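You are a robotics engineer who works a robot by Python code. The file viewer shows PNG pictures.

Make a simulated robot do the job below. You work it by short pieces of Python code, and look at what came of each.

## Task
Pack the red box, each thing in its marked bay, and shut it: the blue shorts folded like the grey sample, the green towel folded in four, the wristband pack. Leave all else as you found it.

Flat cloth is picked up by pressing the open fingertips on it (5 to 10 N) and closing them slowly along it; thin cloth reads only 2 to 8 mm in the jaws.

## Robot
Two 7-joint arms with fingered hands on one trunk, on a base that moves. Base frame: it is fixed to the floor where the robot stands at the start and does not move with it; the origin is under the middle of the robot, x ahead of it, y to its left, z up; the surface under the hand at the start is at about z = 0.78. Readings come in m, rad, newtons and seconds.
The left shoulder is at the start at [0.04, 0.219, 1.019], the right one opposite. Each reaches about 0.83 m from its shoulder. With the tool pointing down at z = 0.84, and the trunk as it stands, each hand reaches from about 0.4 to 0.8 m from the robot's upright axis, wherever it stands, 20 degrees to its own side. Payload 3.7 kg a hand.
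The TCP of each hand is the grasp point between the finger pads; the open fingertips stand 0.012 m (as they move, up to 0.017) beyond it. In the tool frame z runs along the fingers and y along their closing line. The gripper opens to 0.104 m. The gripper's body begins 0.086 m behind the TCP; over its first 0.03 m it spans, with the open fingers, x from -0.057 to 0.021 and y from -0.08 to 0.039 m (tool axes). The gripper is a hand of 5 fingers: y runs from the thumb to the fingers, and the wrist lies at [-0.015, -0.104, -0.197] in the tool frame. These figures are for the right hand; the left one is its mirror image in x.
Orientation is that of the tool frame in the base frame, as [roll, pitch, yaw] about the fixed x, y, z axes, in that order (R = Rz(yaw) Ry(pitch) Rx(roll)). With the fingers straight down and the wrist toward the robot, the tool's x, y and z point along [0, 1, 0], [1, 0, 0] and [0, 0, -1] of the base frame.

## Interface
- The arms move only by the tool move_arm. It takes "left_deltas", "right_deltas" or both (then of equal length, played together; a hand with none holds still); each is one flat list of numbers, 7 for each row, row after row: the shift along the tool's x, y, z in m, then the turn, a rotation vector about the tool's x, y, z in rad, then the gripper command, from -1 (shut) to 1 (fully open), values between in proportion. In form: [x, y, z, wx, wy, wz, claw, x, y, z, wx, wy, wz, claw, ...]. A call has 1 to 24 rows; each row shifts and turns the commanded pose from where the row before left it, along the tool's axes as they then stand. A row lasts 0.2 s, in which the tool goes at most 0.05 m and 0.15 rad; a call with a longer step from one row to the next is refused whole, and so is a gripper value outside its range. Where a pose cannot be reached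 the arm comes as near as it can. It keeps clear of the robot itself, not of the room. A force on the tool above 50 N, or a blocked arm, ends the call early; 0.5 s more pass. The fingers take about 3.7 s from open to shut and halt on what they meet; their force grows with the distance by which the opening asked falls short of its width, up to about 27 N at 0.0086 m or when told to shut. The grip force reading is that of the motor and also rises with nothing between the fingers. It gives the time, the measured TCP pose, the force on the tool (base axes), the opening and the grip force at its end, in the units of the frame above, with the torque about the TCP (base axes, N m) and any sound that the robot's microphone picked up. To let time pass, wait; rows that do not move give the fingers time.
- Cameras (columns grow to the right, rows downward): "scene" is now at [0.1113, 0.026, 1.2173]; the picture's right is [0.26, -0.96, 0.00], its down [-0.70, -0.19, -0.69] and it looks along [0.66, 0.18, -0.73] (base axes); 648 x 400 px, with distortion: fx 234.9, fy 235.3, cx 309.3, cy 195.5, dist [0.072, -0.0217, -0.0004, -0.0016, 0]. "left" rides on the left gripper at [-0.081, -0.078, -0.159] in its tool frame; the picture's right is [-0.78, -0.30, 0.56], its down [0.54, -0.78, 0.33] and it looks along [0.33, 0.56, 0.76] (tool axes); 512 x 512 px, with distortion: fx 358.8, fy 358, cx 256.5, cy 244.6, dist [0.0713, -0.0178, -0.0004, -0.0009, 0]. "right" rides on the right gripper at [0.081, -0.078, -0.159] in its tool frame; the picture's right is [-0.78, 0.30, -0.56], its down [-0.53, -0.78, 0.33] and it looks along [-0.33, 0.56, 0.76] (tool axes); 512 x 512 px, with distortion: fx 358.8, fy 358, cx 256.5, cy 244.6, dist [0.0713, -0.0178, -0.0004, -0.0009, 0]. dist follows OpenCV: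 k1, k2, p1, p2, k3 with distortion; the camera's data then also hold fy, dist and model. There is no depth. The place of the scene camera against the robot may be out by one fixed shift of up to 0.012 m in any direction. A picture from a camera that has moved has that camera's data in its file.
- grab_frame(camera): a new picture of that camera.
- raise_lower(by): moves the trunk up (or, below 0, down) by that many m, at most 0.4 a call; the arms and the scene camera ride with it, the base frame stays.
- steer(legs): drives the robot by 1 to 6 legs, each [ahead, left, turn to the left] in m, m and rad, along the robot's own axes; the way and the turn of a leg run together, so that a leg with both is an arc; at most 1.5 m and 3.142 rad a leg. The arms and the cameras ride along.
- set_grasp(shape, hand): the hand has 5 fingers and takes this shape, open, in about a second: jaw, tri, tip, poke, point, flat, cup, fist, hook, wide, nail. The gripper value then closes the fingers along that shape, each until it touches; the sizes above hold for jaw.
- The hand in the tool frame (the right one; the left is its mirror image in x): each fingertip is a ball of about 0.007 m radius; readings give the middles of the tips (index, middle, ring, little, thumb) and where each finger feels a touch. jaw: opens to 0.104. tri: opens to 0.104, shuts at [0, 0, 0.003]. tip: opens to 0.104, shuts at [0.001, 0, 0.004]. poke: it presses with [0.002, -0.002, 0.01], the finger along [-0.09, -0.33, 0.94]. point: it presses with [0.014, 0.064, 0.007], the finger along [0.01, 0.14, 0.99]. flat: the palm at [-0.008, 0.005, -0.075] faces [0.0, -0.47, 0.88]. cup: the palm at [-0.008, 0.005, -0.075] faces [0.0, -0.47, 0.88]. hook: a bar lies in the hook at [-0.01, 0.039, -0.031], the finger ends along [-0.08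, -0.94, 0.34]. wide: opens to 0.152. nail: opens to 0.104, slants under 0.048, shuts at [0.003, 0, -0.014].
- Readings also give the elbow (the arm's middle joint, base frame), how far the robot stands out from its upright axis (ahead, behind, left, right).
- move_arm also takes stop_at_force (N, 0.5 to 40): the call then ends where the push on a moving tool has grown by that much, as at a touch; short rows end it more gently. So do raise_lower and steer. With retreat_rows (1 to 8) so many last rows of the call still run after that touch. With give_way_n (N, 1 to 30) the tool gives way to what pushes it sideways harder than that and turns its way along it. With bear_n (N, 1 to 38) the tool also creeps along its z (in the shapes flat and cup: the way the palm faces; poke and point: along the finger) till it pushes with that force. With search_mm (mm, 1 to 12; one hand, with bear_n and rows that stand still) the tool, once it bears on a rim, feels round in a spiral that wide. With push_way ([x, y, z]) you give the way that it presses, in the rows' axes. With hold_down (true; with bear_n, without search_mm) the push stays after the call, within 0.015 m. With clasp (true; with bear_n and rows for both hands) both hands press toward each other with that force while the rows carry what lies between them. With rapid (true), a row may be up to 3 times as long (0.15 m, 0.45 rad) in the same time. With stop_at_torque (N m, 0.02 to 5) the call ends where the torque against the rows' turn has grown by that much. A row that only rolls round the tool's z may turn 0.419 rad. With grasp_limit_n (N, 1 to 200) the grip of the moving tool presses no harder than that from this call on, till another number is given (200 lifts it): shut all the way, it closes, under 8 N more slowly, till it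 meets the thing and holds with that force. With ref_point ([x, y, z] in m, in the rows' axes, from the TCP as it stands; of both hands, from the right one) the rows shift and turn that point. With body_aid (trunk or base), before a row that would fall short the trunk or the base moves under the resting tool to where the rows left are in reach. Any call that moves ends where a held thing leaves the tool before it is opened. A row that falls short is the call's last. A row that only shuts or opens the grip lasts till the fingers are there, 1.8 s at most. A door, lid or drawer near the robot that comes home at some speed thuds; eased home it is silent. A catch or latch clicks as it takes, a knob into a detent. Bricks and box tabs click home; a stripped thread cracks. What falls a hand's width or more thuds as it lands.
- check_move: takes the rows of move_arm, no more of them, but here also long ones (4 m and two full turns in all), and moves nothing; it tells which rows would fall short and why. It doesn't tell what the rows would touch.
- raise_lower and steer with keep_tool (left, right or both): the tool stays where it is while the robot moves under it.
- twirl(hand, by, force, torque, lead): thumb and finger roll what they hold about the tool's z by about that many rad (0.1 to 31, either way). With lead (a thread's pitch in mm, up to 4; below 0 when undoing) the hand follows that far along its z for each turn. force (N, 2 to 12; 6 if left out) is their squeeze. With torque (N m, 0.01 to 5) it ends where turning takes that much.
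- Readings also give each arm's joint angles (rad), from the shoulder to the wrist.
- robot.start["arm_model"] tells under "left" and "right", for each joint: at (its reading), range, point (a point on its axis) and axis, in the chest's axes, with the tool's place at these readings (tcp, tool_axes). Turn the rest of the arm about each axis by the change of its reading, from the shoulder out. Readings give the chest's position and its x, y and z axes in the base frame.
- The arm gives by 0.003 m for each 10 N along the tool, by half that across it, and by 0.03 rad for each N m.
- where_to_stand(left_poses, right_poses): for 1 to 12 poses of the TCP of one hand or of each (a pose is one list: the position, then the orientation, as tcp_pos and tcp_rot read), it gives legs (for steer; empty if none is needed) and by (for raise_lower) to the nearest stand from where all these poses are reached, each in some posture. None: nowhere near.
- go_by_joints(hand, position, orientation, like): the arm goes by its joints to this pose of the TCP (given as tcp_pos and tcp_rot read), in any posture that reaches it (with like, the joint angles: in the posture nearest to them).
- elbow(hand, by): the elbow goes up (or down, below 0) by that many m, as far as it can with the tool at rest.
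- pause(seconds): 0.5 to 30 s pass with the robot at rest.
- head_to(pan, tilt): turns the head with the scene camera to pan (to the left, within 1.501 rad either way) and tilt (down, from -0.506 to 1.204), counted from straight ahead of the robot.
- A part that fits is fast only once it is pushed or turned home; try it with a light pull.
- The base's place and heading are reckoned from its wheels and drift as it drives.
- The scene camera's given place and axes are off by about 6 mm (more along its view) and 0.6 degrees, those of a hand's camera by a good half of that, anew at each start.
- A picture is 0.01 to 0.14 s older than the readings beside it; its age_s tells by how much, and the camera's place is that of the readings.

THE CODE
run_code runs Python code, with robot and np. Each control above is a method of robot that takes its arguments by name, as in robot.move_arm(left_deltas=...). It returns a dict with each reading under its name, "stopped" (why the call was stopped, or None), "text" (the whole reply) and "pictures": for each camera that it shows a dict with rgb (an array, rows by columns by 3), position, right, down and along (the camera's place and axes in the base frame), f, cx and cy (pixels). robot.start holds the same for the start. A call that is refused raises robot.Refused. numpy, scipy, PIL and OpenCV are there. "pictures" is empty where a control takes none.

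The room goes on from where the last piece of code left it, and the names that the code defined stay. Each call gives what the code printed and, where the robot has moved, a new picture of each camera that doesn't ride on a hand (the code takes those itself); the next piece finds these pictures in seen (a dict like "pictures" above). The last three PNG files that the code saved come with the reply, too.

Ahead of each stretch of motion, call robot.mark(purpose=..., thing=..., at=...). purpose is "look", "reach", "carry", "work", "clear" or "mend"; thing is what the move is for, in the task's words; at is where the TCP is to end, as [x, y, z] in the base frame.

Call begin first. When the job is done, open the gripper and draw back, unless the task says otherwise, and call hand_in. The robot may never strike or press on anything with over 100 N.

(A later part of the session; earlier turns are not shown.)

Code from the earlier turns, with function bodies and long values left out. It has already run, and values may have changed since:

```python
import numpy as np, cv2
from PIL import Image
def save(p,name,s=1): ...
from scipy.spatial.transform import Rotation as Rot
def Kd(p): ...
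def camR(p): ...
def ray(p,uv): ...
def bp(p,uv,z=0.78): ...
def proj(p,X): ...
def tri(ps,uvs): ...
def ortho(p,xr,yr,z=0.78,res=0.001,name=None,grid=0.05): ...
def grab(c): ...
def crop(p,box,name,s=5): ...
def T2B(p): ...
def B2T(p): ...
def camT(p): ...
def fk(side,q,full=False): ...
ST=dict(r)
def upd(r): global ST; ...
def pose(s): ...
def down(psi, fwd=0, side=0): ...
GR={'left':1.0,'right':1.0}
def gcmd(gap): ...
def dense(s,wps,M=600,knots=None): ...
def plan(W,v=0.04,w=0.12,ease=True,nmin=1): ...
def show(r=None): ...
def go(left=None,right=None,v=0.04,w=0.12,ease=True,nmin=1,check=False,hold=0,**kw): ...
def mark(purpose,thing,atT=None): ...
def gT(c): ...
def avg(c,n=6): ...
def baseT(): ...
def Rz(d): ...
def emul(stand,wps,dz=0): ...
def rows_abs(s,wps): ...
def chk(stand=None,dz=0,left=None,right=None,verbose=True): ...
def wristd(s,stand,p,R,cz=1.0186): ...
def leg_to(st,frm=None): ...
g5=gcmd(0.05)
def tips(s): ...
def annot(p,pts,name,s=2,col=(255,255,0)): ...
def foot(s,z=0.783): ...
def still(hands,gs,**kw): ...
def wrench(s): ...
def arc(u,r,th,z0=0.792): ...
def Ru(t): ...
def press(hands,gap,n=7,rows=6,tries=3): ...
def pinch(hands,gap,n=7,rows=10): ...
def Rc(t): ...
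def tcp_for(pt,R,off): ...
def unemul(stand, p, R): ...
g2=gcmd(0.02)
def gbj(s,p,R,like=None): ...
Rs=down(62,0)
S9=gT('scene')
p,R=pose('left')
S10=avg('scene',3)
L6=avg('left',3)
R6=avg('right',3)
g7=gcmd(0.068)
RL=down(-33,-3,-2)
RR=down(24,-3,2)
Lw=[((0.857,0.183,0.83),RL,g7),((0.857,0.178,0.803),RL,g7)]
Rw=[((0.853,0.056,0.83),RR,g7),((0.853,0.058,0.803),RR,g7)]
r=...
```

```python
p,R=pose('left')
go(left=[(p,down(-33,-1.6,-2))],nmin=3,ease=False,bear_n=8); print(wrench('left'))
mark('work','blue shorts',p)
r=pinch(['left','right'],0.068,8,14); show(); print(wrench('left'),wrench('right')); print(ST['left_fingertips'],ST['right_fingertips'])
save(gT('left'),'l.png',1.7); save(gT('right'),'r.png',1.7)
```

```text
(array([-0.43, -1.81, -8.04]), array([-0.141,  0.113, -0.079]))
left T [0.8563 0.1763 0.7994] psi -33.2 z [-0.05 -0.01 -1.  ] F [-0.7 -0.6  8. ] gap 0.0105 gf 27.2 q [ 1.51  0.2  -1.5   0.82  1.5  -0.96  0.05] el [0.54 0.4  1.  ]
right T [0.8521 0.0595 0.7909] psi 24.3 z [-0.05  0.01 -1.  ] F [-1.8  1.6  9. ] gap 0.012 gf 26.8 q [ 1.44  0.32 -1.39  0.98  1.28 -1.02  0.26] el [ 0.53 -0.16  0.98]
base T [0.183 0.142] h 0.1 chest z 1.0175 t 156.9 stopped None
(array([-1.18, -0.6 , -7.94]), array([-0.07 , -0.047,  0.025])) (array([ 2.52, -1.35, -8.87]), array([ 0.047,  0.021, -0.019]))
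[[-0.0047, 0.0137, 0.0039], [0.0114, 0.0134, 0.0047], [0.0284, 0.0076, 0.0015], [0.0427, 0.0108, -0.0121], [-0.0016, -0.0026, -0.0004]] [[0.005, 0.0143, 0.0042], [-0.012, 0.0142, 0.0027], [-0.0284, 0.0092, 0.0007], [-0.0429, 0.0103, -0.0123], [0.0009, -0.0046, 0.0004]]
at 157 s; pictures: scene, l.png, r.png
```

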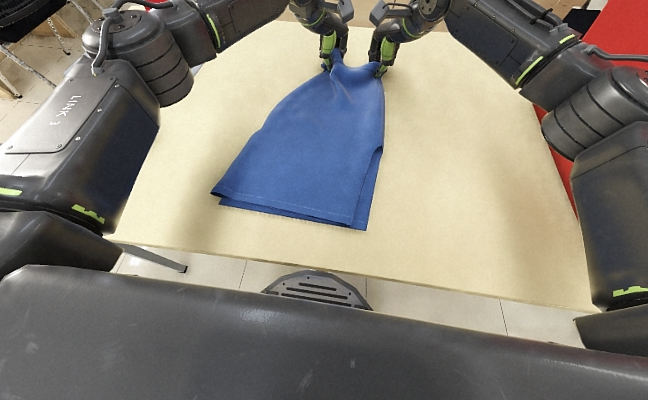

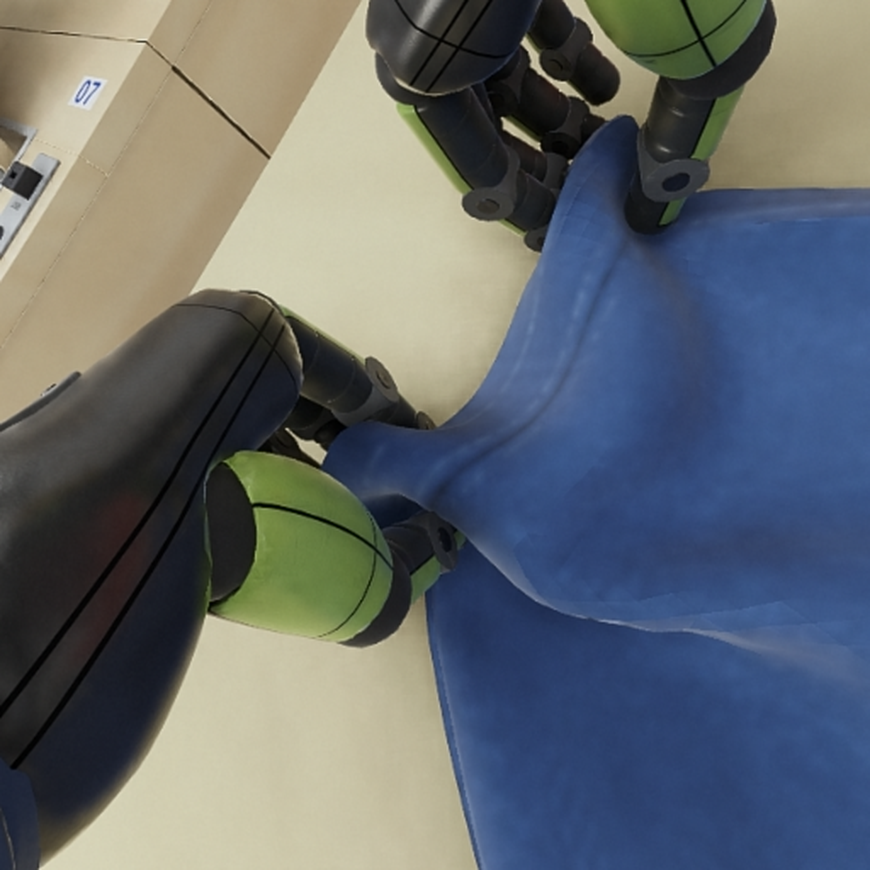

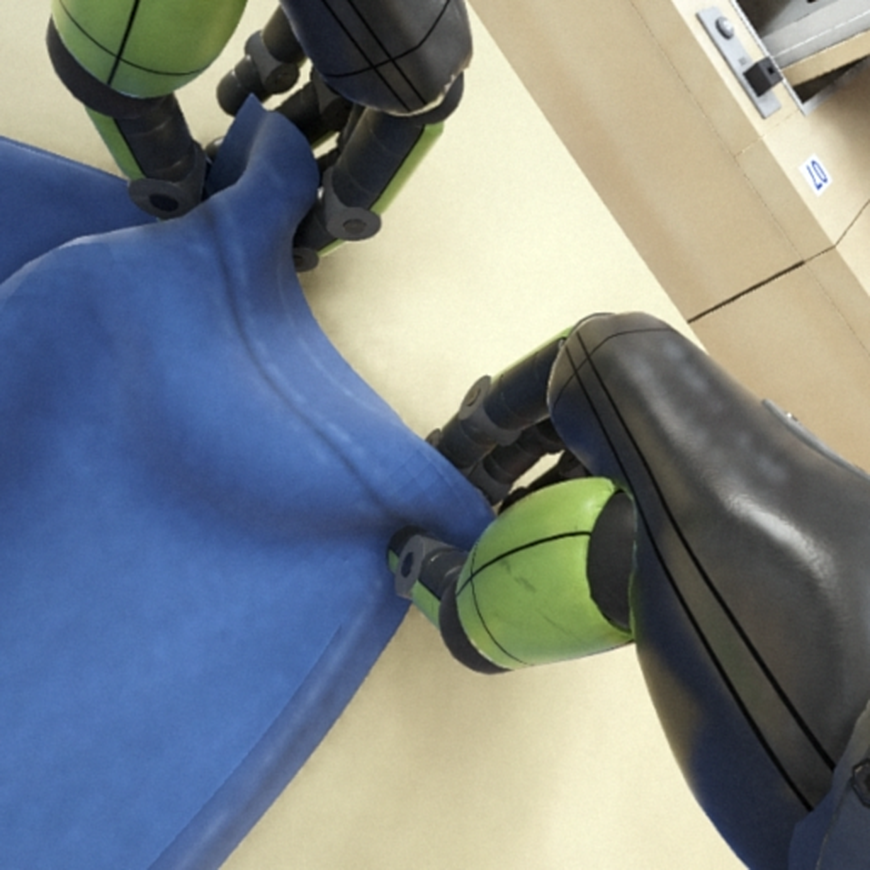

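```python
GR['left']=GR['right']=-1
S10=gT('scene'); ortho(S10,(0.33,0.95),(-0.02,0.42),z=0.787,res=0.0008,name='o0.png')
def Rv(t): return Rot.from_euler('y',-t,degrees=True).as_matrix()  # tool z tips toward +u
print((Rv(20)@down(0))[:,2])
Lw=[((0.852,0.182,0.83),Rv(0)@down(-32,0,-2)),((0.825,0.189,0.895),Rv(8)@down(-29,0,-3)),((0.76,0.193,0.96),Rv(18)@down(-28,0,-3))]
Rw=[((0.847,0.054,0.823),Rv(0)@down(23,0,2)),((0.82,0.049,0.889),Rv(8)@down(21,0,3)),((0.755,0.051,0.955),Rv(18)@down(20,0,3))]
r=go(left=Lw,right=Rw,check=True)
for k in range(3): print(np.linalg.norm(Lw[k][0]+Lw[k][1]@np.array([-0.081,-0.078,-0.159])-Rw[k][0]-Rw[k][1]@np.array([0.081,-0.078,-0.159])))
if 'every row' in r['text']:
    mark('work','blue shorts',Lw[-1][0])
    go(left=Lw,right=Rw,v=0.025); show()
    save(gT('left'),'l.png',1.5); save(gT('right'),'r.png',1.5)
```

```text
[ 0.34202014  0.         -0.93969262]
7 rows; every row is in reach
left fingertips at the last pose, as now bent (base frame): [[0.712, 0.348, 0.954], [0.715, 0.364, 0.955], [0.714, 0.381, 0.958], [0.715, 0.395, 0.973], [0.696, 0.356, 0.954]]
right fingertips at the last pose, as now bent (base frame): [[0.736, 0.228, 0.949], [0.745, 0.214, 0.951], [0.749, 0.198, 0.953], [0.755, 0.185, 0.967], [0.722, 0.215, 0.948]]
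0.06682675844482346
0.07474527041096089
0.07311722460526217
left T [0.7598 0.1899 0.9534] psi -29.4 z [ 0.28 -0.05 -0.96] F [-0.6 -8.  -1.3] gap 0.0061 gf 27.4 q [ 1.77  0.6  -1.51  1.75  1.09 -1.05  0.77] el [0.49 0.52 1.07]
right T [0.7554 0.0548 0.9493] psi 21.2 z [ 0.28  0.05 -0.96] F [0.6 8.5 0.2] gap 0.0076 gf 26.7 q [ 1.62  0.66 -1.33  1.83  0.96 -1.21  0.84] el [ 0.48 -0.26  1.04]
base T [0.183 0.142] h 0.1 chest z 1.0174 t 159.5 stopped None
at 160 s; pictures: scene, o0.png, l.png, r.png
```

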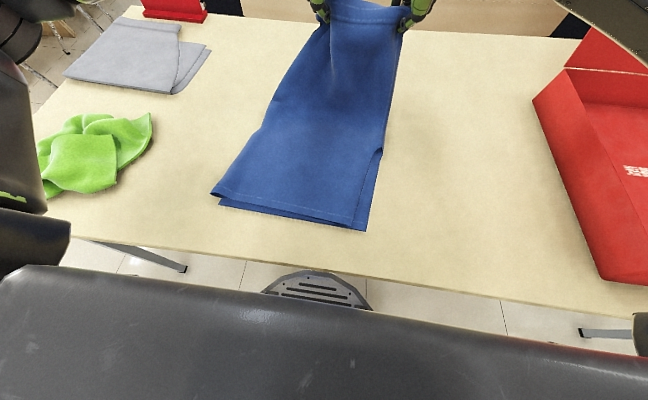

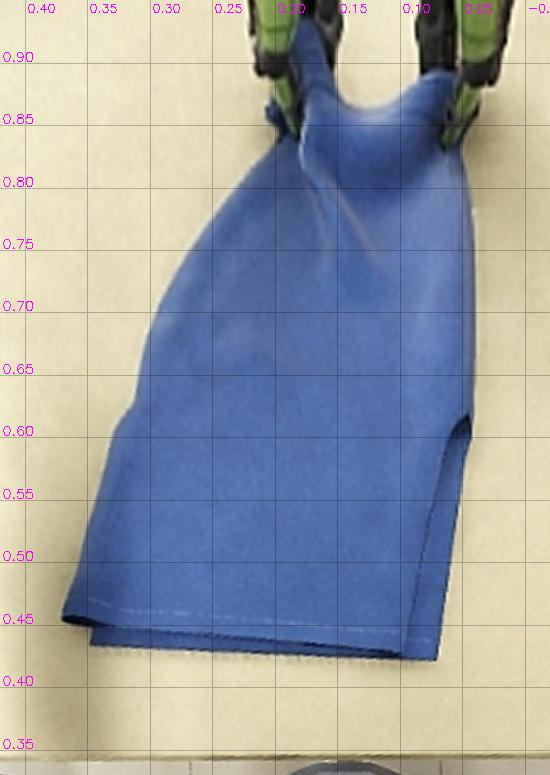

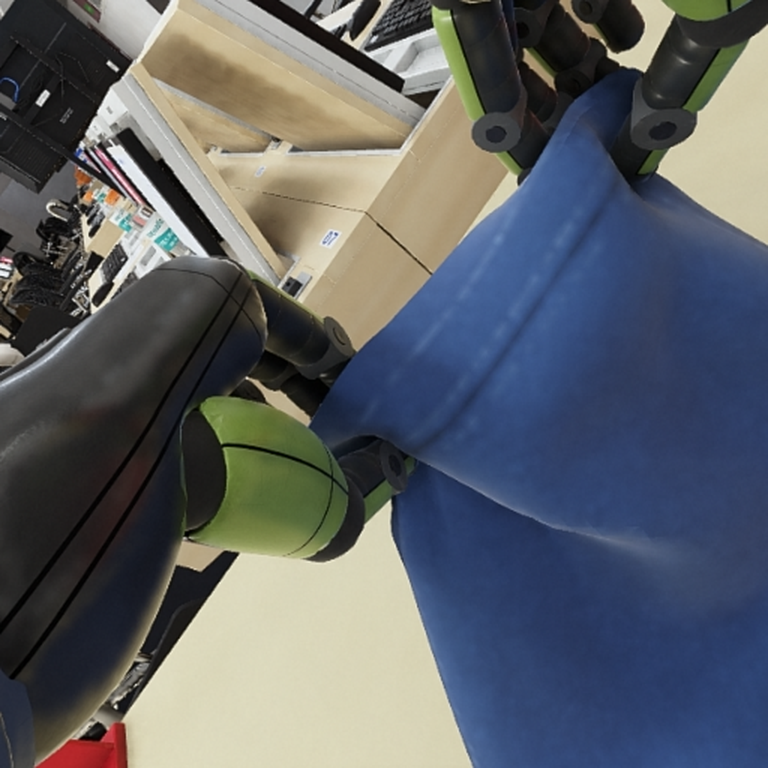

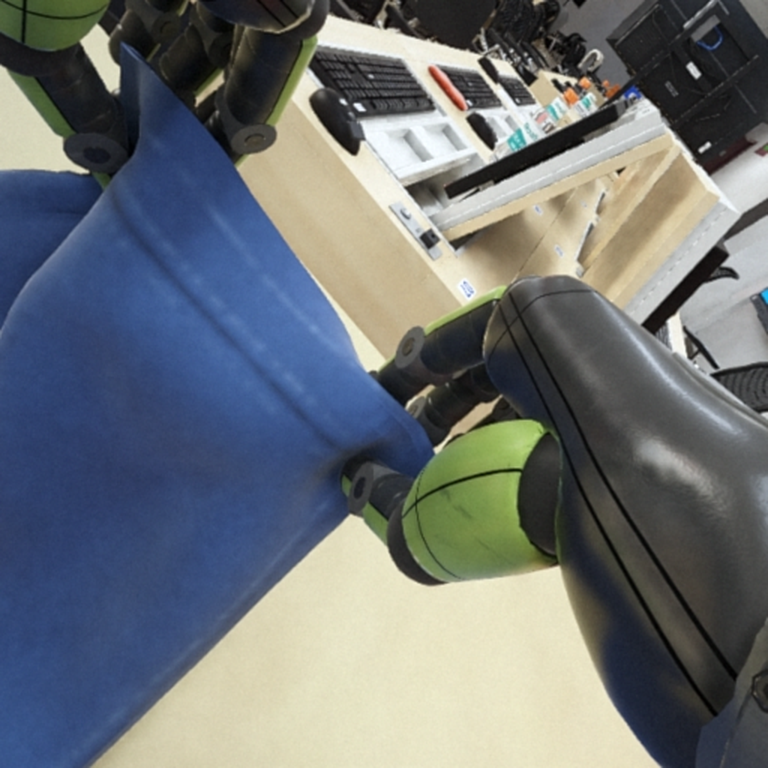

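```python
Lw=[((0.735,0.186,0.962),Rv(24)@down(-28,0,-3))]
Rw=[((0.73,0.058,0.958),Rv(24)@down(20,0,3))]
mark('work','blue shorts',(0.52,0.197,0.96))
go(left=Lw,right=Rw,v=0.012); show()
b=baseT()
upd(robot.steer(legs=[leg_to((b[0]-0.21,b[1]+0.011,b[2]))])); show()
S10=gT('scene'); crop(S10,(180,0,450,240),'c1.png',4.5)
save(gT('left'),'l.png',1.5); save(gT('right'),'r.png',1.5)
```

```text
left T [0.7349 0.1885 0.963 ] psi -30.1 z [ 0.39 -0.04 -0.92] F [-0.6 -3.  -1.2] gap 0.0055 gf 26.4 q [ 1.79  0.64 -1.52  1.92  0.92 -1.1   0.93] el [0.48 0.53 1.08]
right T [0.73   0.0563 0.9592] psi 21.7 z [ 0.39  0.04 -0.92] F [0.7 3.1 0.3] gap 0.0073 gf 26.9 q [ 1.61  0.71 -1.33  2.    0.82 -1.25  0.96] el [ 0.47 -0.27  1.03]
base T [0.183 0.142] h 0.1 chest z 1.0175 t 161.2 stopped None
left T [0.5217 0.2003 0.9636] psi -30.1 z [ 0.39 -0.04 -0.92] F [-0.8 -3.6 -1.6] gap 0.0055 gf 27.6 q [ 1.79  0.64 -1.52  1.92  0.92 -1.1   0.93] el [0.27 0.54 1.08]
right T [0.5172 0.0681 0.9593] psi 21.3 z [ 0.39  0.04 -0.92] F [ 0.3  3.7 -0.2] gap 0.0073 gf 26.9 q [ 1.61  0.71 -1.33  2.    0.82 -1.25  0.97] el [ 0.26 -0.26  1.03]
base T [-0.033  0.151] h -0.2 chest z 1.0175 t 163.3 stopped None
at 164 s; pictures: scene, c1.png, l.png, r.png
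```

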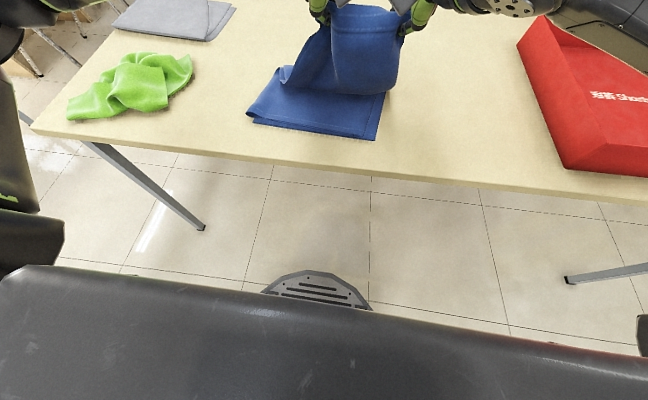

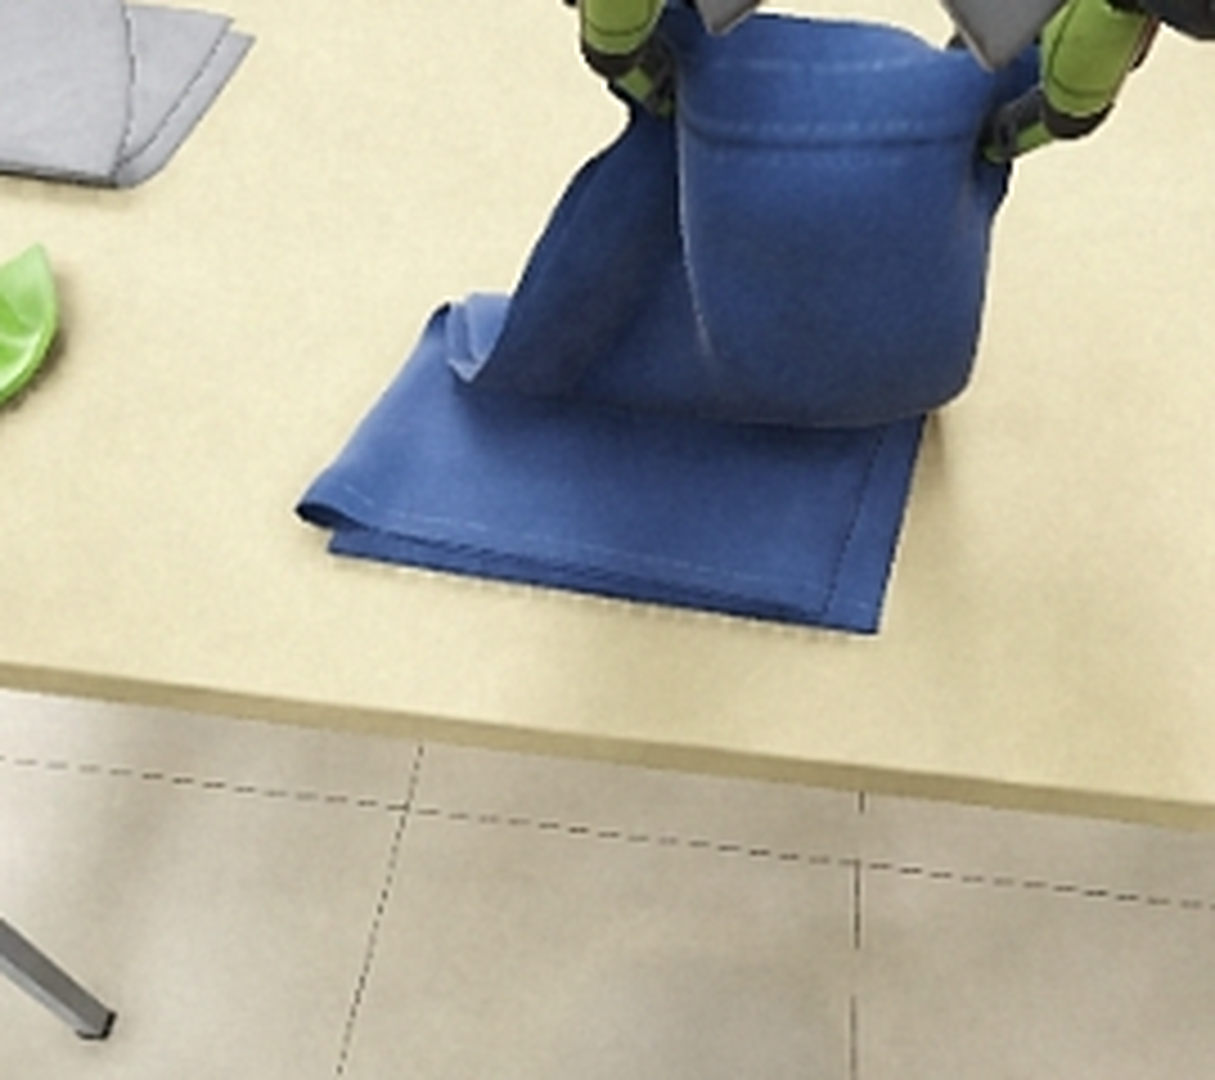

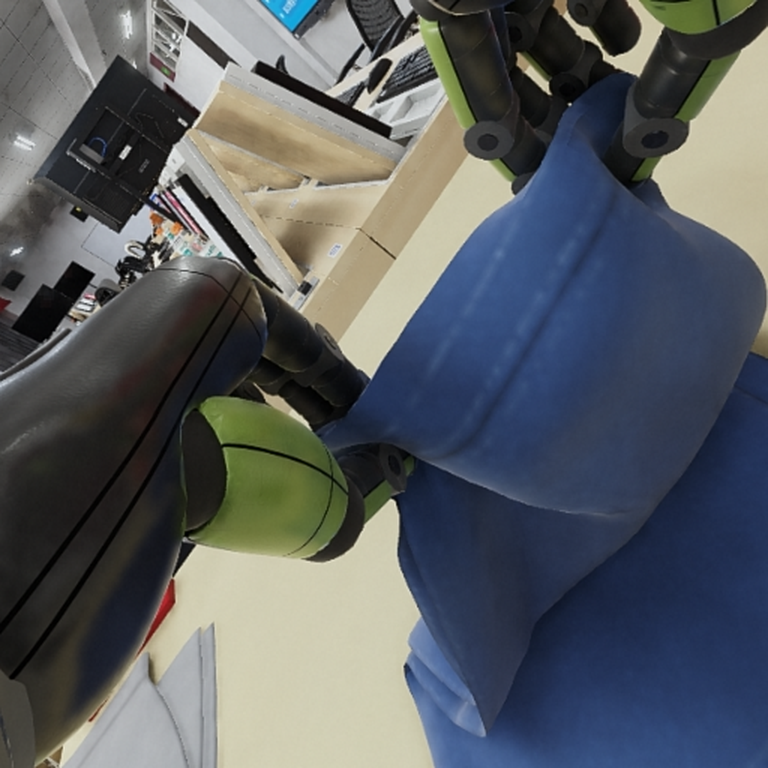

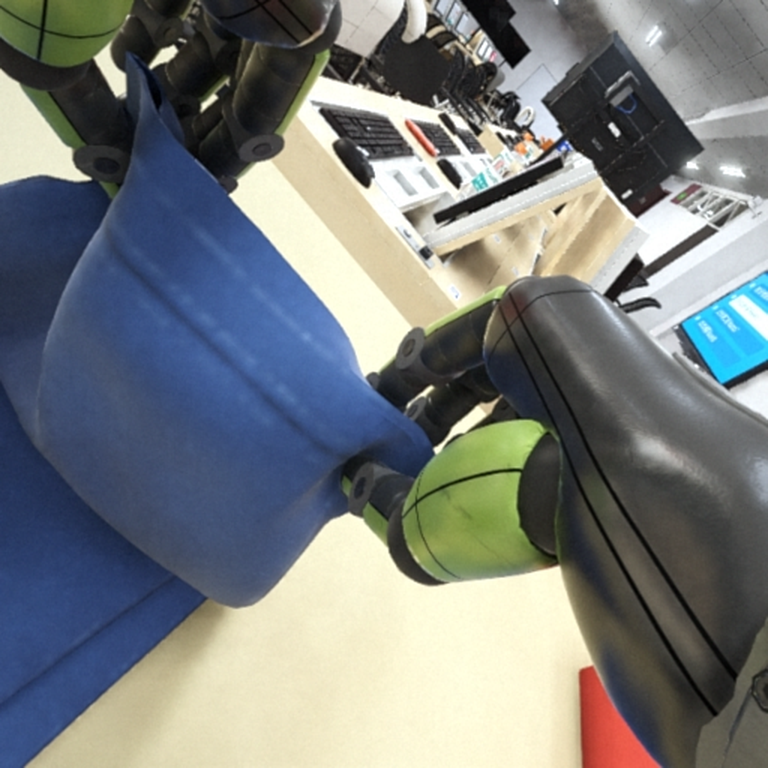

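```python
Lw=[((0.478,0.203,0.91),Rv(42)@down(-25,0,-3)),((0.44,0.206,0.845),Rv(60)@down(-22,0,-3))]
Rw=[((0.473,0.073,0.906),Rv(42)@down(20,0,3)),((0.434,0.076,0.841),Rv(60)@down(18,0,3))]
r=go(left=Lw,right=Rw,check=True)
for k in range(2): print(Lw[k][0]+Lw[k][1]@np.array([-0.081,-0.078,-0.159]),Rw[k][0]+Rw[k][1]@np.array([0.081,-0.078,-0.159]),Lw[k][0]+Lw[k][1]@np.array([0.0,-0.08,-0.086]),Lw[k][0]+Lw[k][1]@np.array([0.05,0.01,-0.012]))
if 'every row' in r['text']:
    mark('work','blue shorts',Lw[-1][0])
    go(left=Lw,right=Rw,v=0.02,w=0.09); show()
    S10=gT('scene'); crop(S10,(180,0,450,240),'c1.png',4.5)
    save(gT('left'),'l.png',1.5); save(gT('right'),'r.png',1.5)
```

```text
7 rows; every row is in reach
left fingertips at the last pose, as now bent (base frame): [[0.397, 0.294, 0.854], [0.393, 0.307, 0.853], [0.388, 0.323, 0.857], [0.379, 0.335, 0.869], [0.383, 0.294, 0.843]]
right fingertips at the last pose, as now bent (base frame): [[0.414, 0.186, 0.849], [0.422, 0.166, 0.852], [0.421, 0.148, 0.853], [0.417, 0.133, 0.863], [0.405, 0.172, 0.838]]
[0.293592   0.17019567 0.9633251 ] [0.29100335 0.11451364 0.96149629] [0.36806578 0.24088865 0.9265806 ] [0.49434665 0.24459629 0.9373228 ]
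[0.24906709 0.16793583 0.84033711] [0.24451589 0.12091254 0.83884652] [0.32937956 0.24014168 0.82516406] [0.44599403 0.24913189 0.87411548]
left T [0.4402 0.2057 0.8451] psi -39.0 z [ 0.85 -0.05 -0.52] F [-0.7 -2.5 -1.5] gap 0.0055 gf 27.3 q [ 1.24  0.67 -1.86  2.32 -0.62 -1.48  1.44] el [0.25 0.55 0.93]
right T [0.4337 0.0767 0.8409] psi 32.9 z [ 0.85  0.05 -0.52] F [0.1 2.  0.5] gap 0.0073 gf 27.0 q [ 1.02  0.77 -1.68  2.34 -0.72 -1.39  1.41] el [ 0.21 -0.27  0.89]
base T [-0.033  0.151] h -0.2 chest z 1.018 t 166.4 stopped None
at 168 s; pictures: scene, c1.png, l.png, r.png
```

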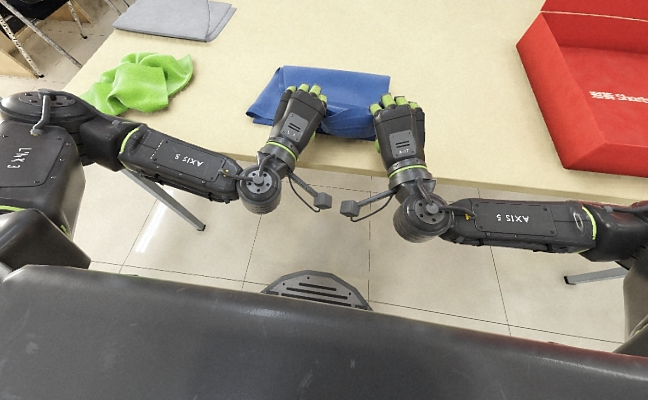

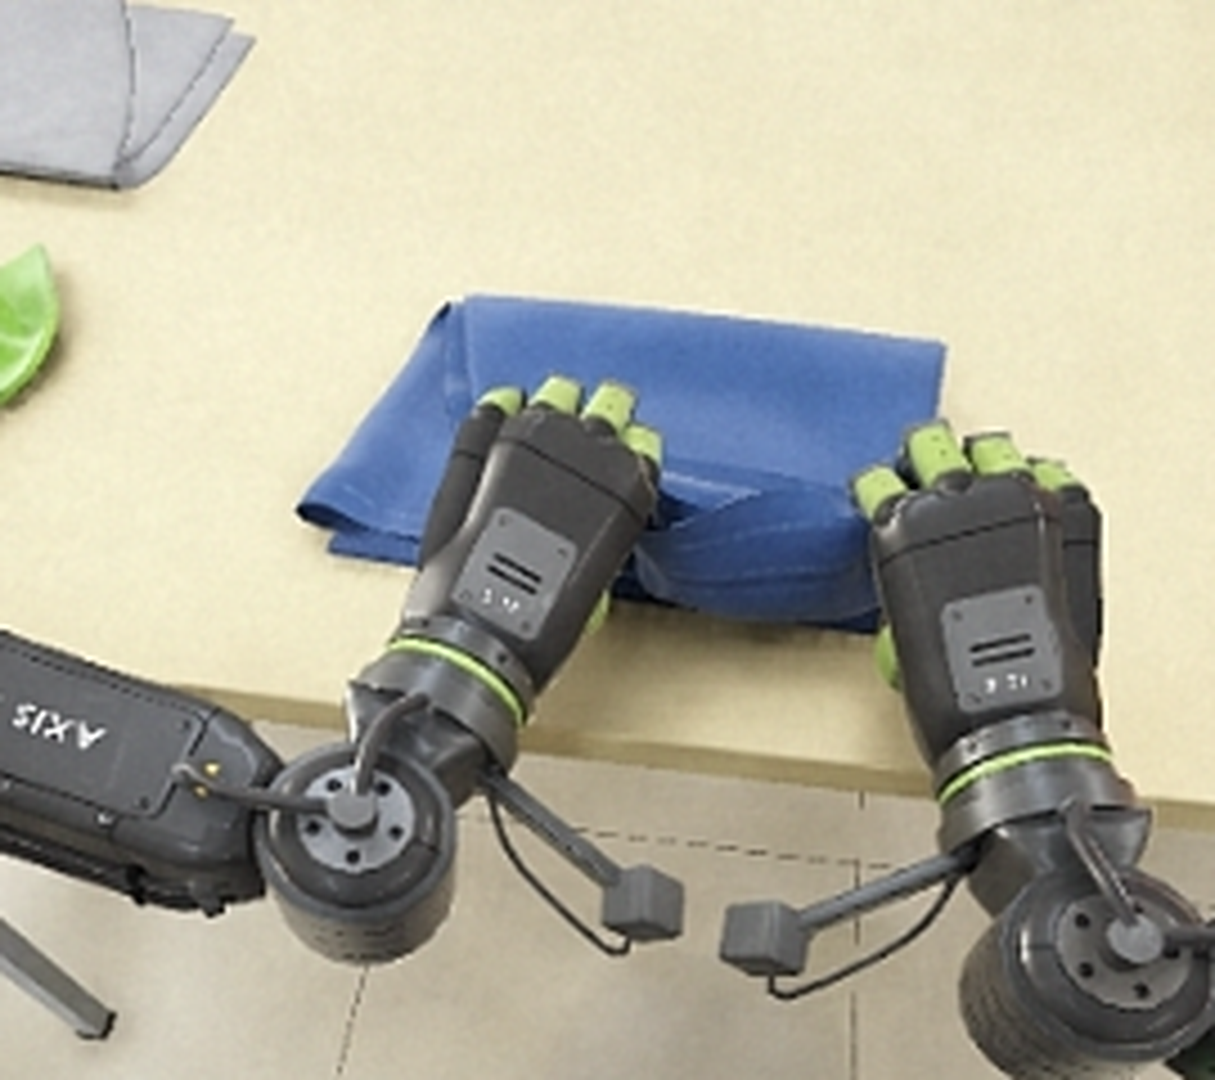

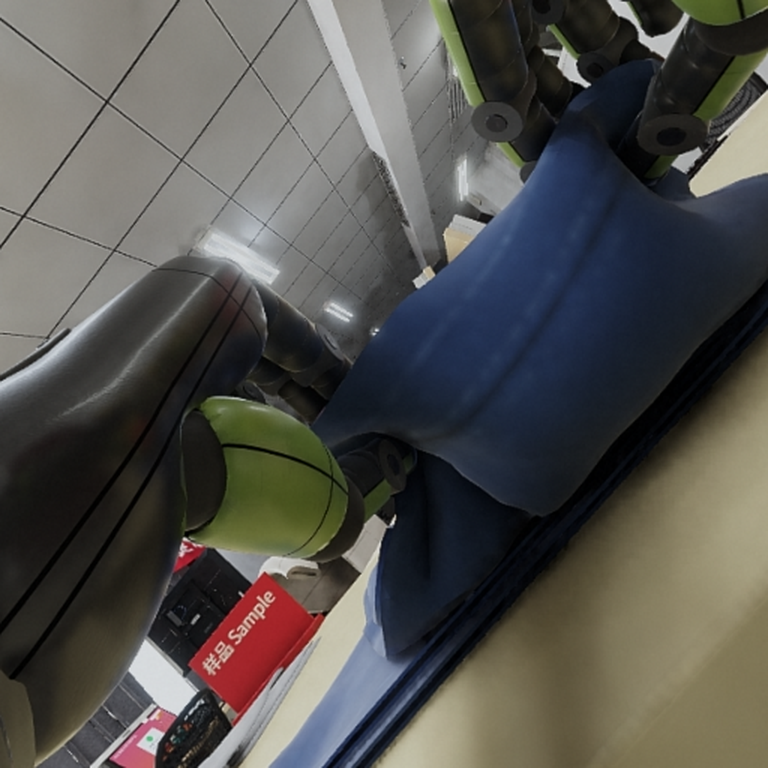

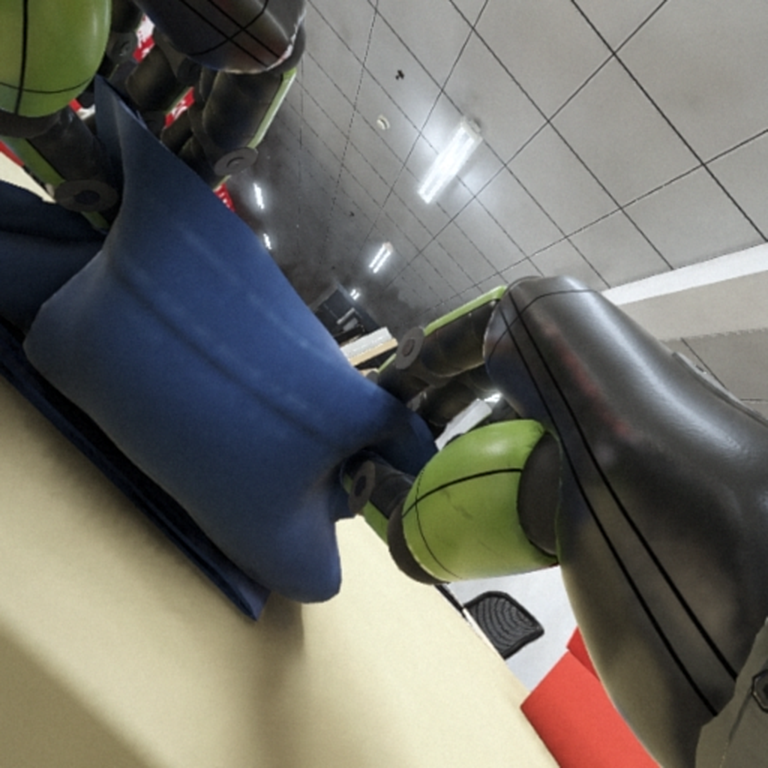

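```python
S10=avg('scene',3); ortho(S10,(0.28,0.75),(-0.05,0.45),z=0.795,res=0.0005,name='o0.png')
```

```text
at 172 s; pictures: o0.png
```

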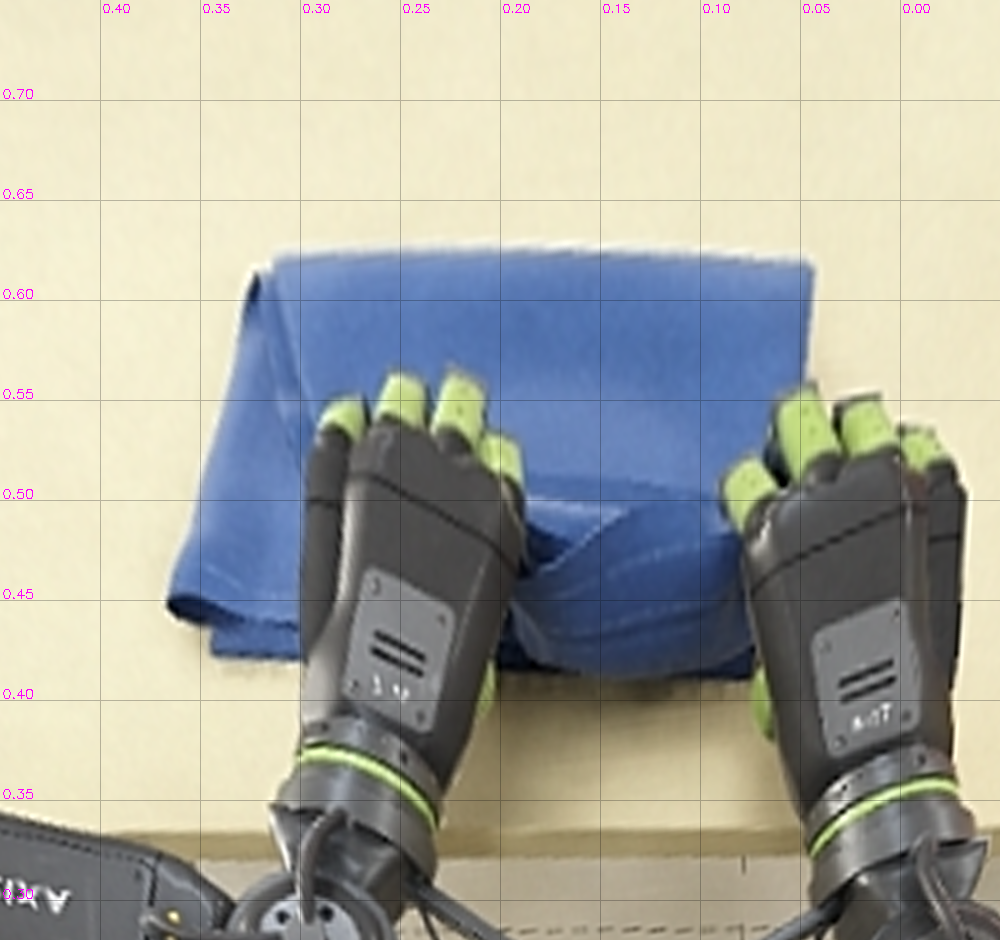

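```python
La=[((0.42,0.207,0.828),Rv(60)@down(-22,0,-3),-1)]
Ra=[((0.414,0.078,0.824),Rv(60)@down(18,0,3),-1)]
Lb=[((0.416,0.207,0.826),Rv(58)@down(-22,0,-3),gcmd(0.014)),((0.408,0.208,0.823),Rv(55)@down(-22,0,-3),gcmd(0.028))]
Rb=[((0.410,0.078,0.822),Rv(58)@down(18,0,3),gcmd(0.014)),((0.402,0.077,0.819),Rv(55)@down(18,0,3),gcmd(0.028))]
Lc=[((0.365,0.214,0.82),Rv(40)@down(-24,0,-3),gcmd(0.035)),((0.35,0.225,0.85),Rv(25)@down(-26,0,-3),gcmd(0.04)),((0.40,0.26,0.91),Rv(8)@down(-24,0,-3),gcmd(0.05))]
Rc_=[((0.36,0.072,0.816),Rv(40)@down(20,0,3),gcmd(0.035)),((0.345,0.06,0.846),Rv(25)@down(22,0,3),gcmd(0.04)),((0.40,0.04,0.905),Rv(8)@down(22,0,3),gcmd(0.05))]
r=go(left=La+Lb+Lc,right=Ra+Rb+Rc_,check=True)
if 'every row' in r['text']:
    mark('work','blue shorts',La[-1][0])
    go(left=La,right=Ra,v=0.012)
    mark('clear','blue shorts',Lc[-1][0])
    go(left=Lb,right=Rb,nmin=6,ease=False)
    go(left=Lc,right=Rc_,v=0.025,w=0.1); show()
    S10=gT('scene'); crop(S10,(180,0,450,240),'c1.png',4.5)
    save(gT('left'),'l.png',1.5); save(gT('right'),'r.png',1.5)
```

```text
11 rows; left hand would fall short: row 5, 6, 7, 8, 9, 10, 11 (row 5: joint 4 at its end (1 is at the shoulder); short by 0.015 m and 0.105 rad; another posture of the arm reaches the last pose; with body_aid the robot looks for a place from which the rows are in reach)
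right hand would fall short: row 4, 5, 6, 7, 8, 9, 10, 11 (row 4: joint 4 at its end (1 is at the shoulder); short by 0.007 m and 0.035 rad; another posture of the arm reaches the last pose; with body_aid the robot looks for a place from which the rows are in reach)
left fingertips at the last pose, as now bent (base frame): [[0.35, 0.338, 0.907], [0.345, 0.351, 0.907], [0.344, 0.369, 0.91], [0.347, 0.383, 0.922], [0.333, 0.338, 0.91]]
right fingertips at the last pose, as now bent (base frame): [[0.39, 0.144, 0.901], [0.4, 0.127, 0.901], [0.404, 0.108, 0.905], [0.411, 0.096, 0.917], [0.379, 0.129, 0.905]]
at 176 s; pictures: scene
```

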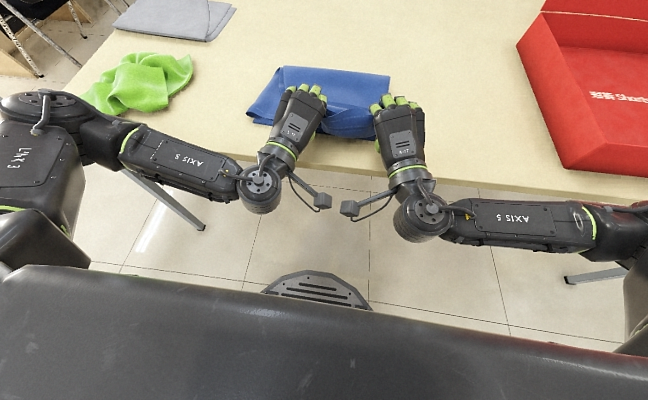

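```python
Lb=[((0.418,0.207,0.825),Rv(57)@down(-22,0,-3),gcmd(0.014)),((0.415,0.208,0.82),Rv(52)@down(-22,0,-3),gcmd(0.028))]
Rb=[((0.412,0.078,0.821),Rv(57)@down(18,0,3),gcmd(0.014)),((0.409,0.077,0.816),Rv(52)@down(18,0,3),gcmd(0.028))]
r=go(left=La+Lb,right=Ra+Rb,check=True)
p,R=Rb[-1][:2]; print(p+R@[0,-0.028,0.003],p+R@[0,-0.05,-0.035],p+R@[0,-0.08,-0.086])
if 'every row' in r['text']:
    mark('work','blue shorts',La[-1][0])
    go(left=La,right=Ra,v=0.012)
    mark('clear','blue shorts',(0.345,0.208,0.82))
    go(left=Lb,right=Rb,nmin=6,ease=False); show()
    save(gT('left'),'l.png',1.5)
    b=baseT(); upd(robot.steer(legs=[leg_to((b[0]-0.07,b[1],b[2]))])); show()
    S10=gT('scene'); crop(S10,(180,0,450,240),'c1.png',4.5)
    save(gT('right'),'r.png',1.5)
```

```text
2 rows; every row is in reach
left fingertips at the last pose, as now bent (base frame): [[0.374, 0.291, 0.828], [0.369, 0.304, 0.827], [0.365, 0.321, 0.831], [0.358, 0.333, 0.844], [0.359, 0.291, 0.819]]
right fingertips at the last pose, as now bent (base frame): [[0.39, 0.182, 0.822], [0.399, 0.164, 0.826], [0.399, 0.143, 0.827], [0.396, 0.129, 0.838], [0.38, 0.167, 0.814]]
[0.39493611 0.06849685 0.79313292] [0.35252947 0.05980704 0.80049253] [0.29533794 0.04799804 0.81001491]
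left T [0.4158 0.2081 0.8193] psi -33.2 z [ 0.78 -0.05 -0.62] F [-0.5 -0.3 -0.9] gap 0.0288 gf 0.1 q [ 1.21  0.68 -1.86  2.38 -0.53 -1.51  1.44] el [0.25 0.56 0.92]
right T [0.4086 0.0762 0.8155] psi 27.7 z [ 0.78  0.04 -0.63] F [0.  0.1 0.2] gap 0.0286 gf 0.1 q [ 1.    0.76 -1.68  2.41 -0.61 -1.45  1.37] el [ 0.21 -0.27  0.88]
base T [-0.033  0.151] h -0.2 chest z 1.018 t 180.1 stopped None
left T [0.3471 0.209  0.8191] psi -33.0 z [ 0.78 -0.05 -0.62] F [-0.1 -0.5 -0.9] gap 0.0288 gf 0.0 q [ 1.21  0.69 -1.86  2.38 -0.53 -1.5   1.44] el [0.18 0.56 0.92]
right T [0.34   0.0767 0.8159] psi 27.7 z [ 0.78  0.04 -0.63] F [-0.1  0.2  0. ] gap 0.0283 gf 0.2 q [ 1.    0.76 -1.68  2.41 -0.61 -1.45  1.37] el [ 0.14 -0.27  0.88]
base T [-0.099  0.152] h -0.2 chest z 1.018 t 181.9 stopped None
at 182 s; pictures: scene, l.png, c1.png, r.png
```

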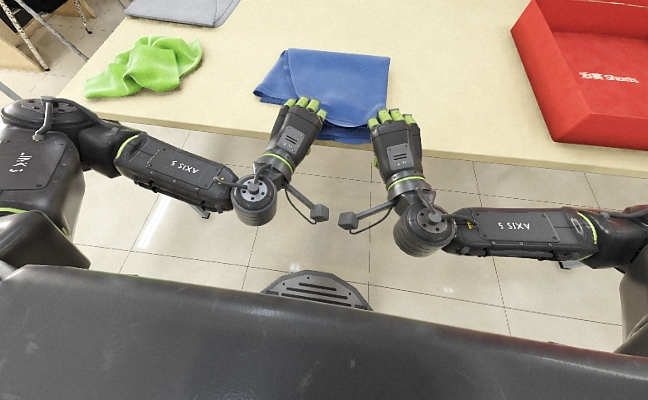

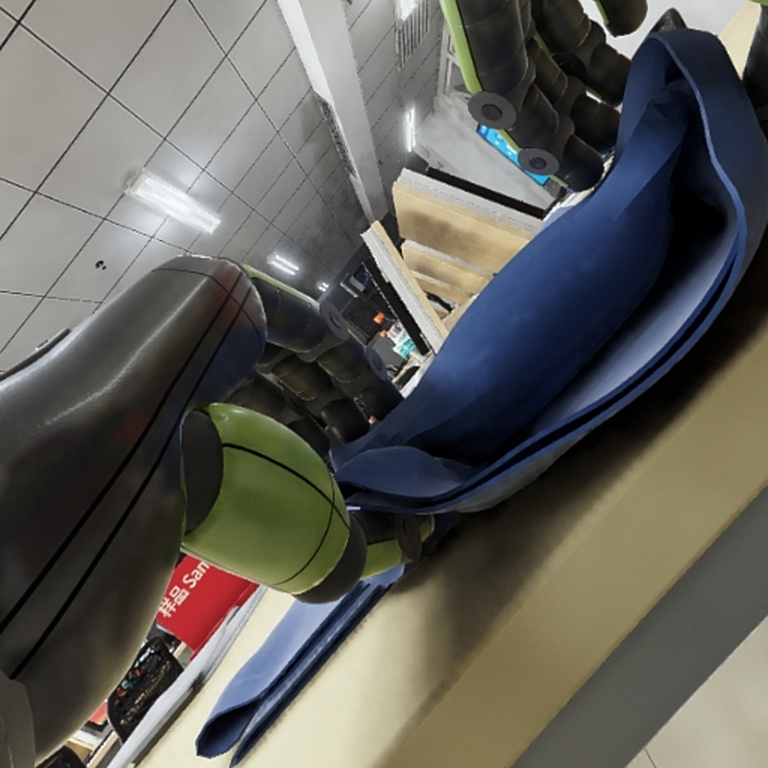

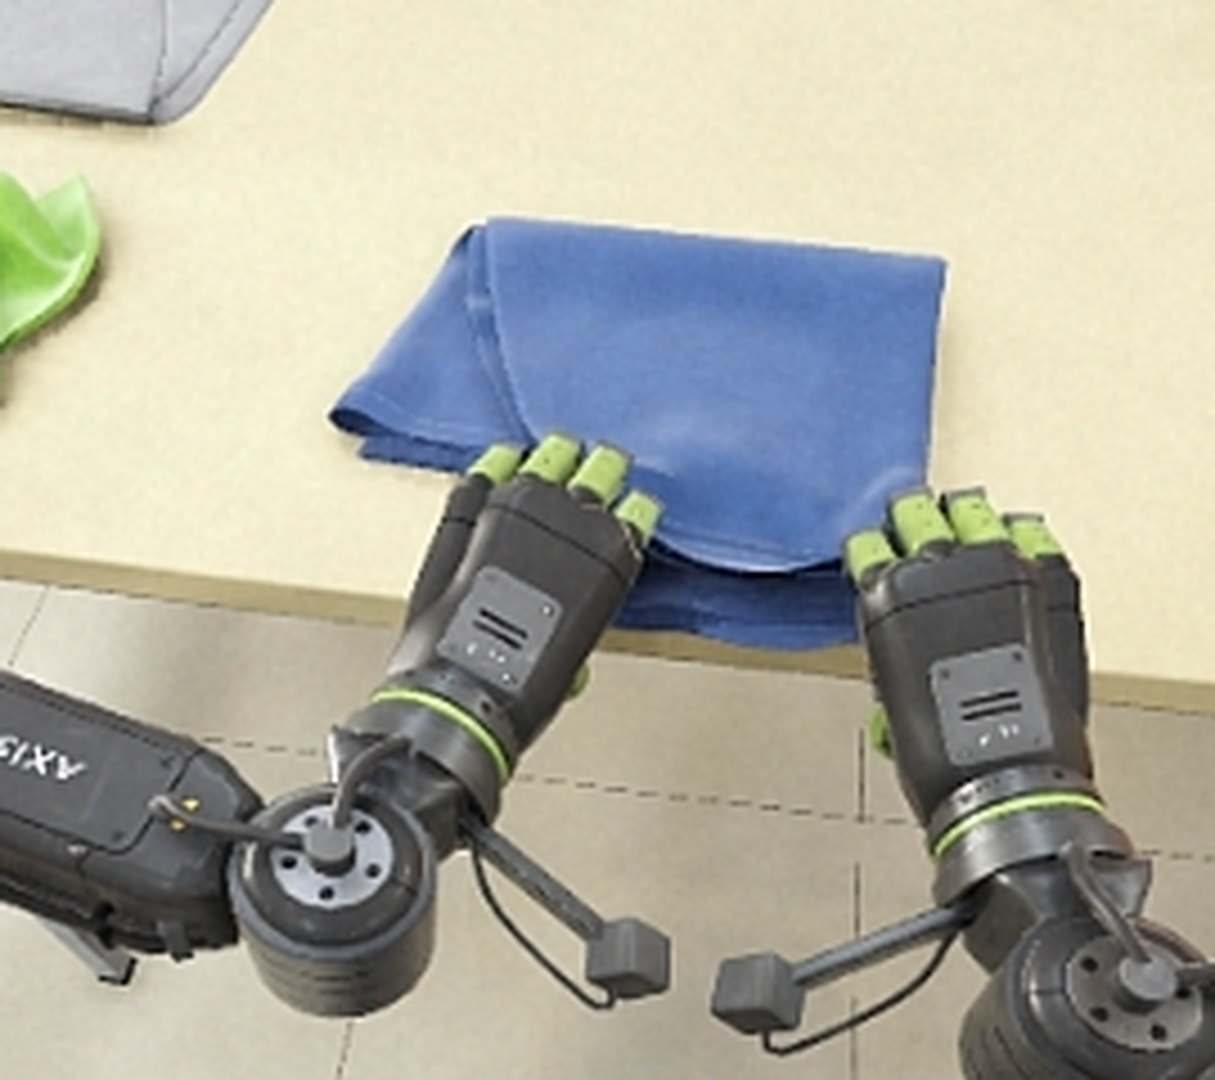

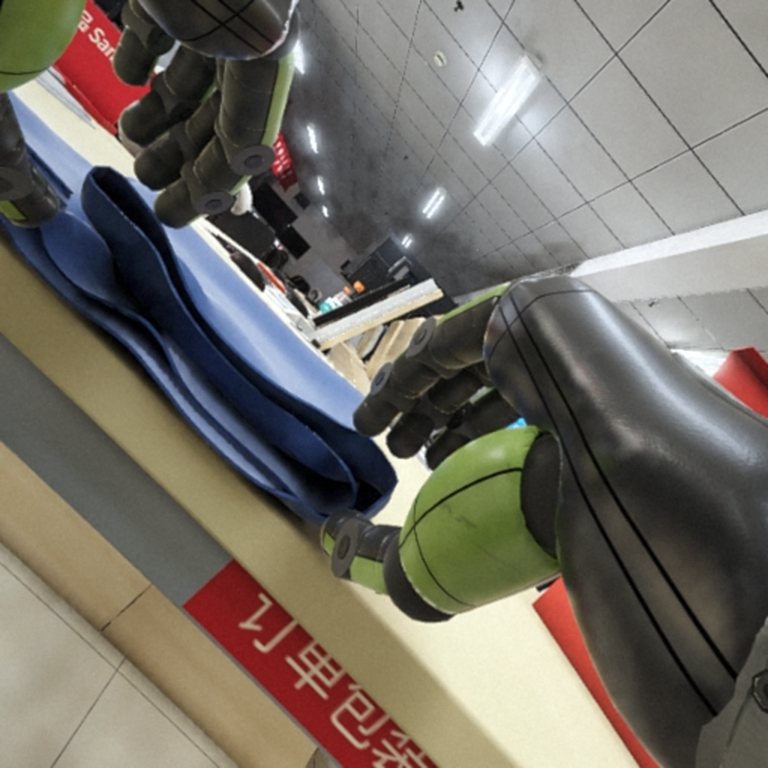

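```python
g7=gcmd(0.07)
Lw=[((0.338,0.215,0.85),Rv(47)@down(-22,0,-3),gcmd(0.035)),((0.38,0.25,0.90),Rv(25)@down(-20,0,-2),gcmd(0.05)),((0.47,0.29,0.905),down(-14,0),g7)]
Rw=[((0.333,0.068,0.846),Rv(47)@down(18,0,3),gcmd(0.035)),((0.38,0.06,0.90),Rv(25)@down(16,0,2),gcmd(0.05)),((0.47,0.07,0.905),down(12,0),g7)]
r=go(left=Lw,right=Rw,check=True)
if 'every row' in r['text']:
    mark('reach','blue shorts',Lw[-1][0])
    go(left=Lw,right=Rw,v=0.035,w=0.12)
    mark('reach','blue shorts',(0.59,0.30,0.905))
    b=baseT(); upd(robot.steer(legs=[leg_to((b[0]+0.115,0.175,0))])); show()
    S10=avg('scene',3); L6=avg('left',3); R6=avg('right',3)
    ims=[ortho(q,(0.3,0.72),(-0.02,0.42),z=0.793,res=0.0008) for q in (S10,L6,R6)]
    Image.fromarray(np.concatenate(ims,1)).save('o0.png'); crop(S10,(180,0,450,240),'c1.png',4.5)
```

```text
10 rows; right hand would fall short: row 2, 3 (row 2: joint 4 at its end (1 is at the shoulder); short by 0.006 m and 0.017 rad; another posture of the arm reaches the last pose; with body_aid the robot looks for a place from which the rows are in reach)
left fingertips at the last pose, as now bent (base frame): [[0.415, 0.38, 0.901], [0.415, 0.397, 0.901], [0.417, 0.414, 0.905], [0.418, 0.429, 0.917], [0.372, 0.387, 0.902]]
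right fingertips at the last pose, as now bent (base frame): [[0.46, 0.186, 0.9], [0.467, 0.171, 0.9], [0.474, 0.157, 0.904], [0.482, 0.143, 0.916], [0.423, 0.163, 0.901]]
at 182 s; pictures: scene
```

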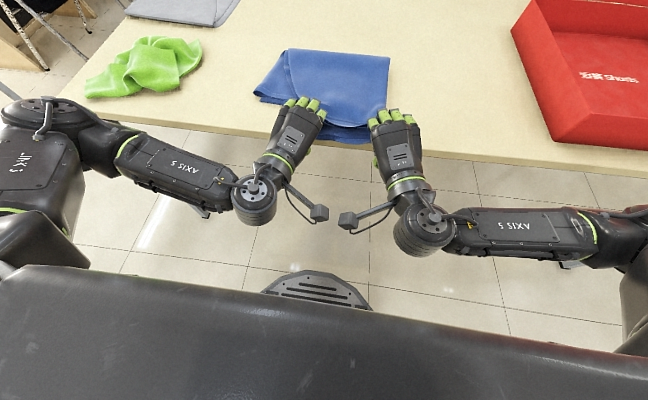

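```python
Lw=[((0.349,0.213,0.845),Rv(42)@down(-22,0,-3),gcmd(0.033)),((0.39,0.25,0.89),Rv(18)@down(-20,0,-2),gcmd(0.05)),((0.47,0.29,0.905),down(-14,0),g7)]
Rw=[((0.346,0.075,0.842),Rv(42)@down(18,0,3),gcmd(0.033)),((0.39,0.07,0.89),Rv(18)@down(16,0,2),gcmd(0.05)),((0.47,0.07,0.905),down(12,0),g7)]
r=go(left=Lw,right=Rw,check=True)
if 'every row' in r['text']:
    mark('reach','blue shorts',Lw[-1][0])
    go(left=Lw,right=Rw,v=0.035,w=0.12)
    mark('reach','blue shorts',(0.59,0.30,0.905))
    b=baseT(); upd(robot.steer(legs=[leg_to((b[0]+0.115,0.175,0))])); show()
    S10=avg('scene',3); L6=avg('left',3); R6=avg('right',3)
    ims=[ortho(q,(0.3,0.72),(-0.02,0.42),z=0.793,res=0.0008) for q in (S10,L6,R6)]
    Image.fromarray(np.concatenate(ims,1)).save('o0.png'); crop(S10,(180,0,450,240),'c1.png',4.5)
```

```text
10 rows; every row is in reach
left fingertips at the last pose, as now bent (base frame): [[0.415, 0.38, 0.902], [0.415, 0.397, 0.902], [0.417, 0.414, 0.906], [0.418, 0.429, 0.918], [0.372, 0.387, 0.902]]
right fingertips at the last pose, as now bent (base frame): [[0.459, 0.186, 0.901], [0.467, 0.171, 0.901], [0.474, 0.157, 0.905], [0.482, 0.142, 0.917], [0.423, 0.163, 0.902]]
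left T [0.5825 0.3149 0.9052] psi -13.9 z [-0. -0. -1.] F [-0.  -0.1 -0.2] gap 0.0685 gf 0.0 q [ 1.7   0.7  -1.47  1.67  1.24 -1.26  0.78] el [0.31 0.58 1.05]
right T [0.5833 0.0949 0.9048] psi 12.1 z [ 0.  0. -1.] F [0.3 0.2 0.3] gap 0.0687 gf 0.2 q [ 1.52  0.52 -1.23  1.63  1.05 -1.46  0.84] el [ 0.34 -0.18  1.01]
base T [0.014 0.175] h 0.2 chest z 1.0175 t 186.5 stopped None
at 186 s; pictures: scene, o0.png, c1.png
```

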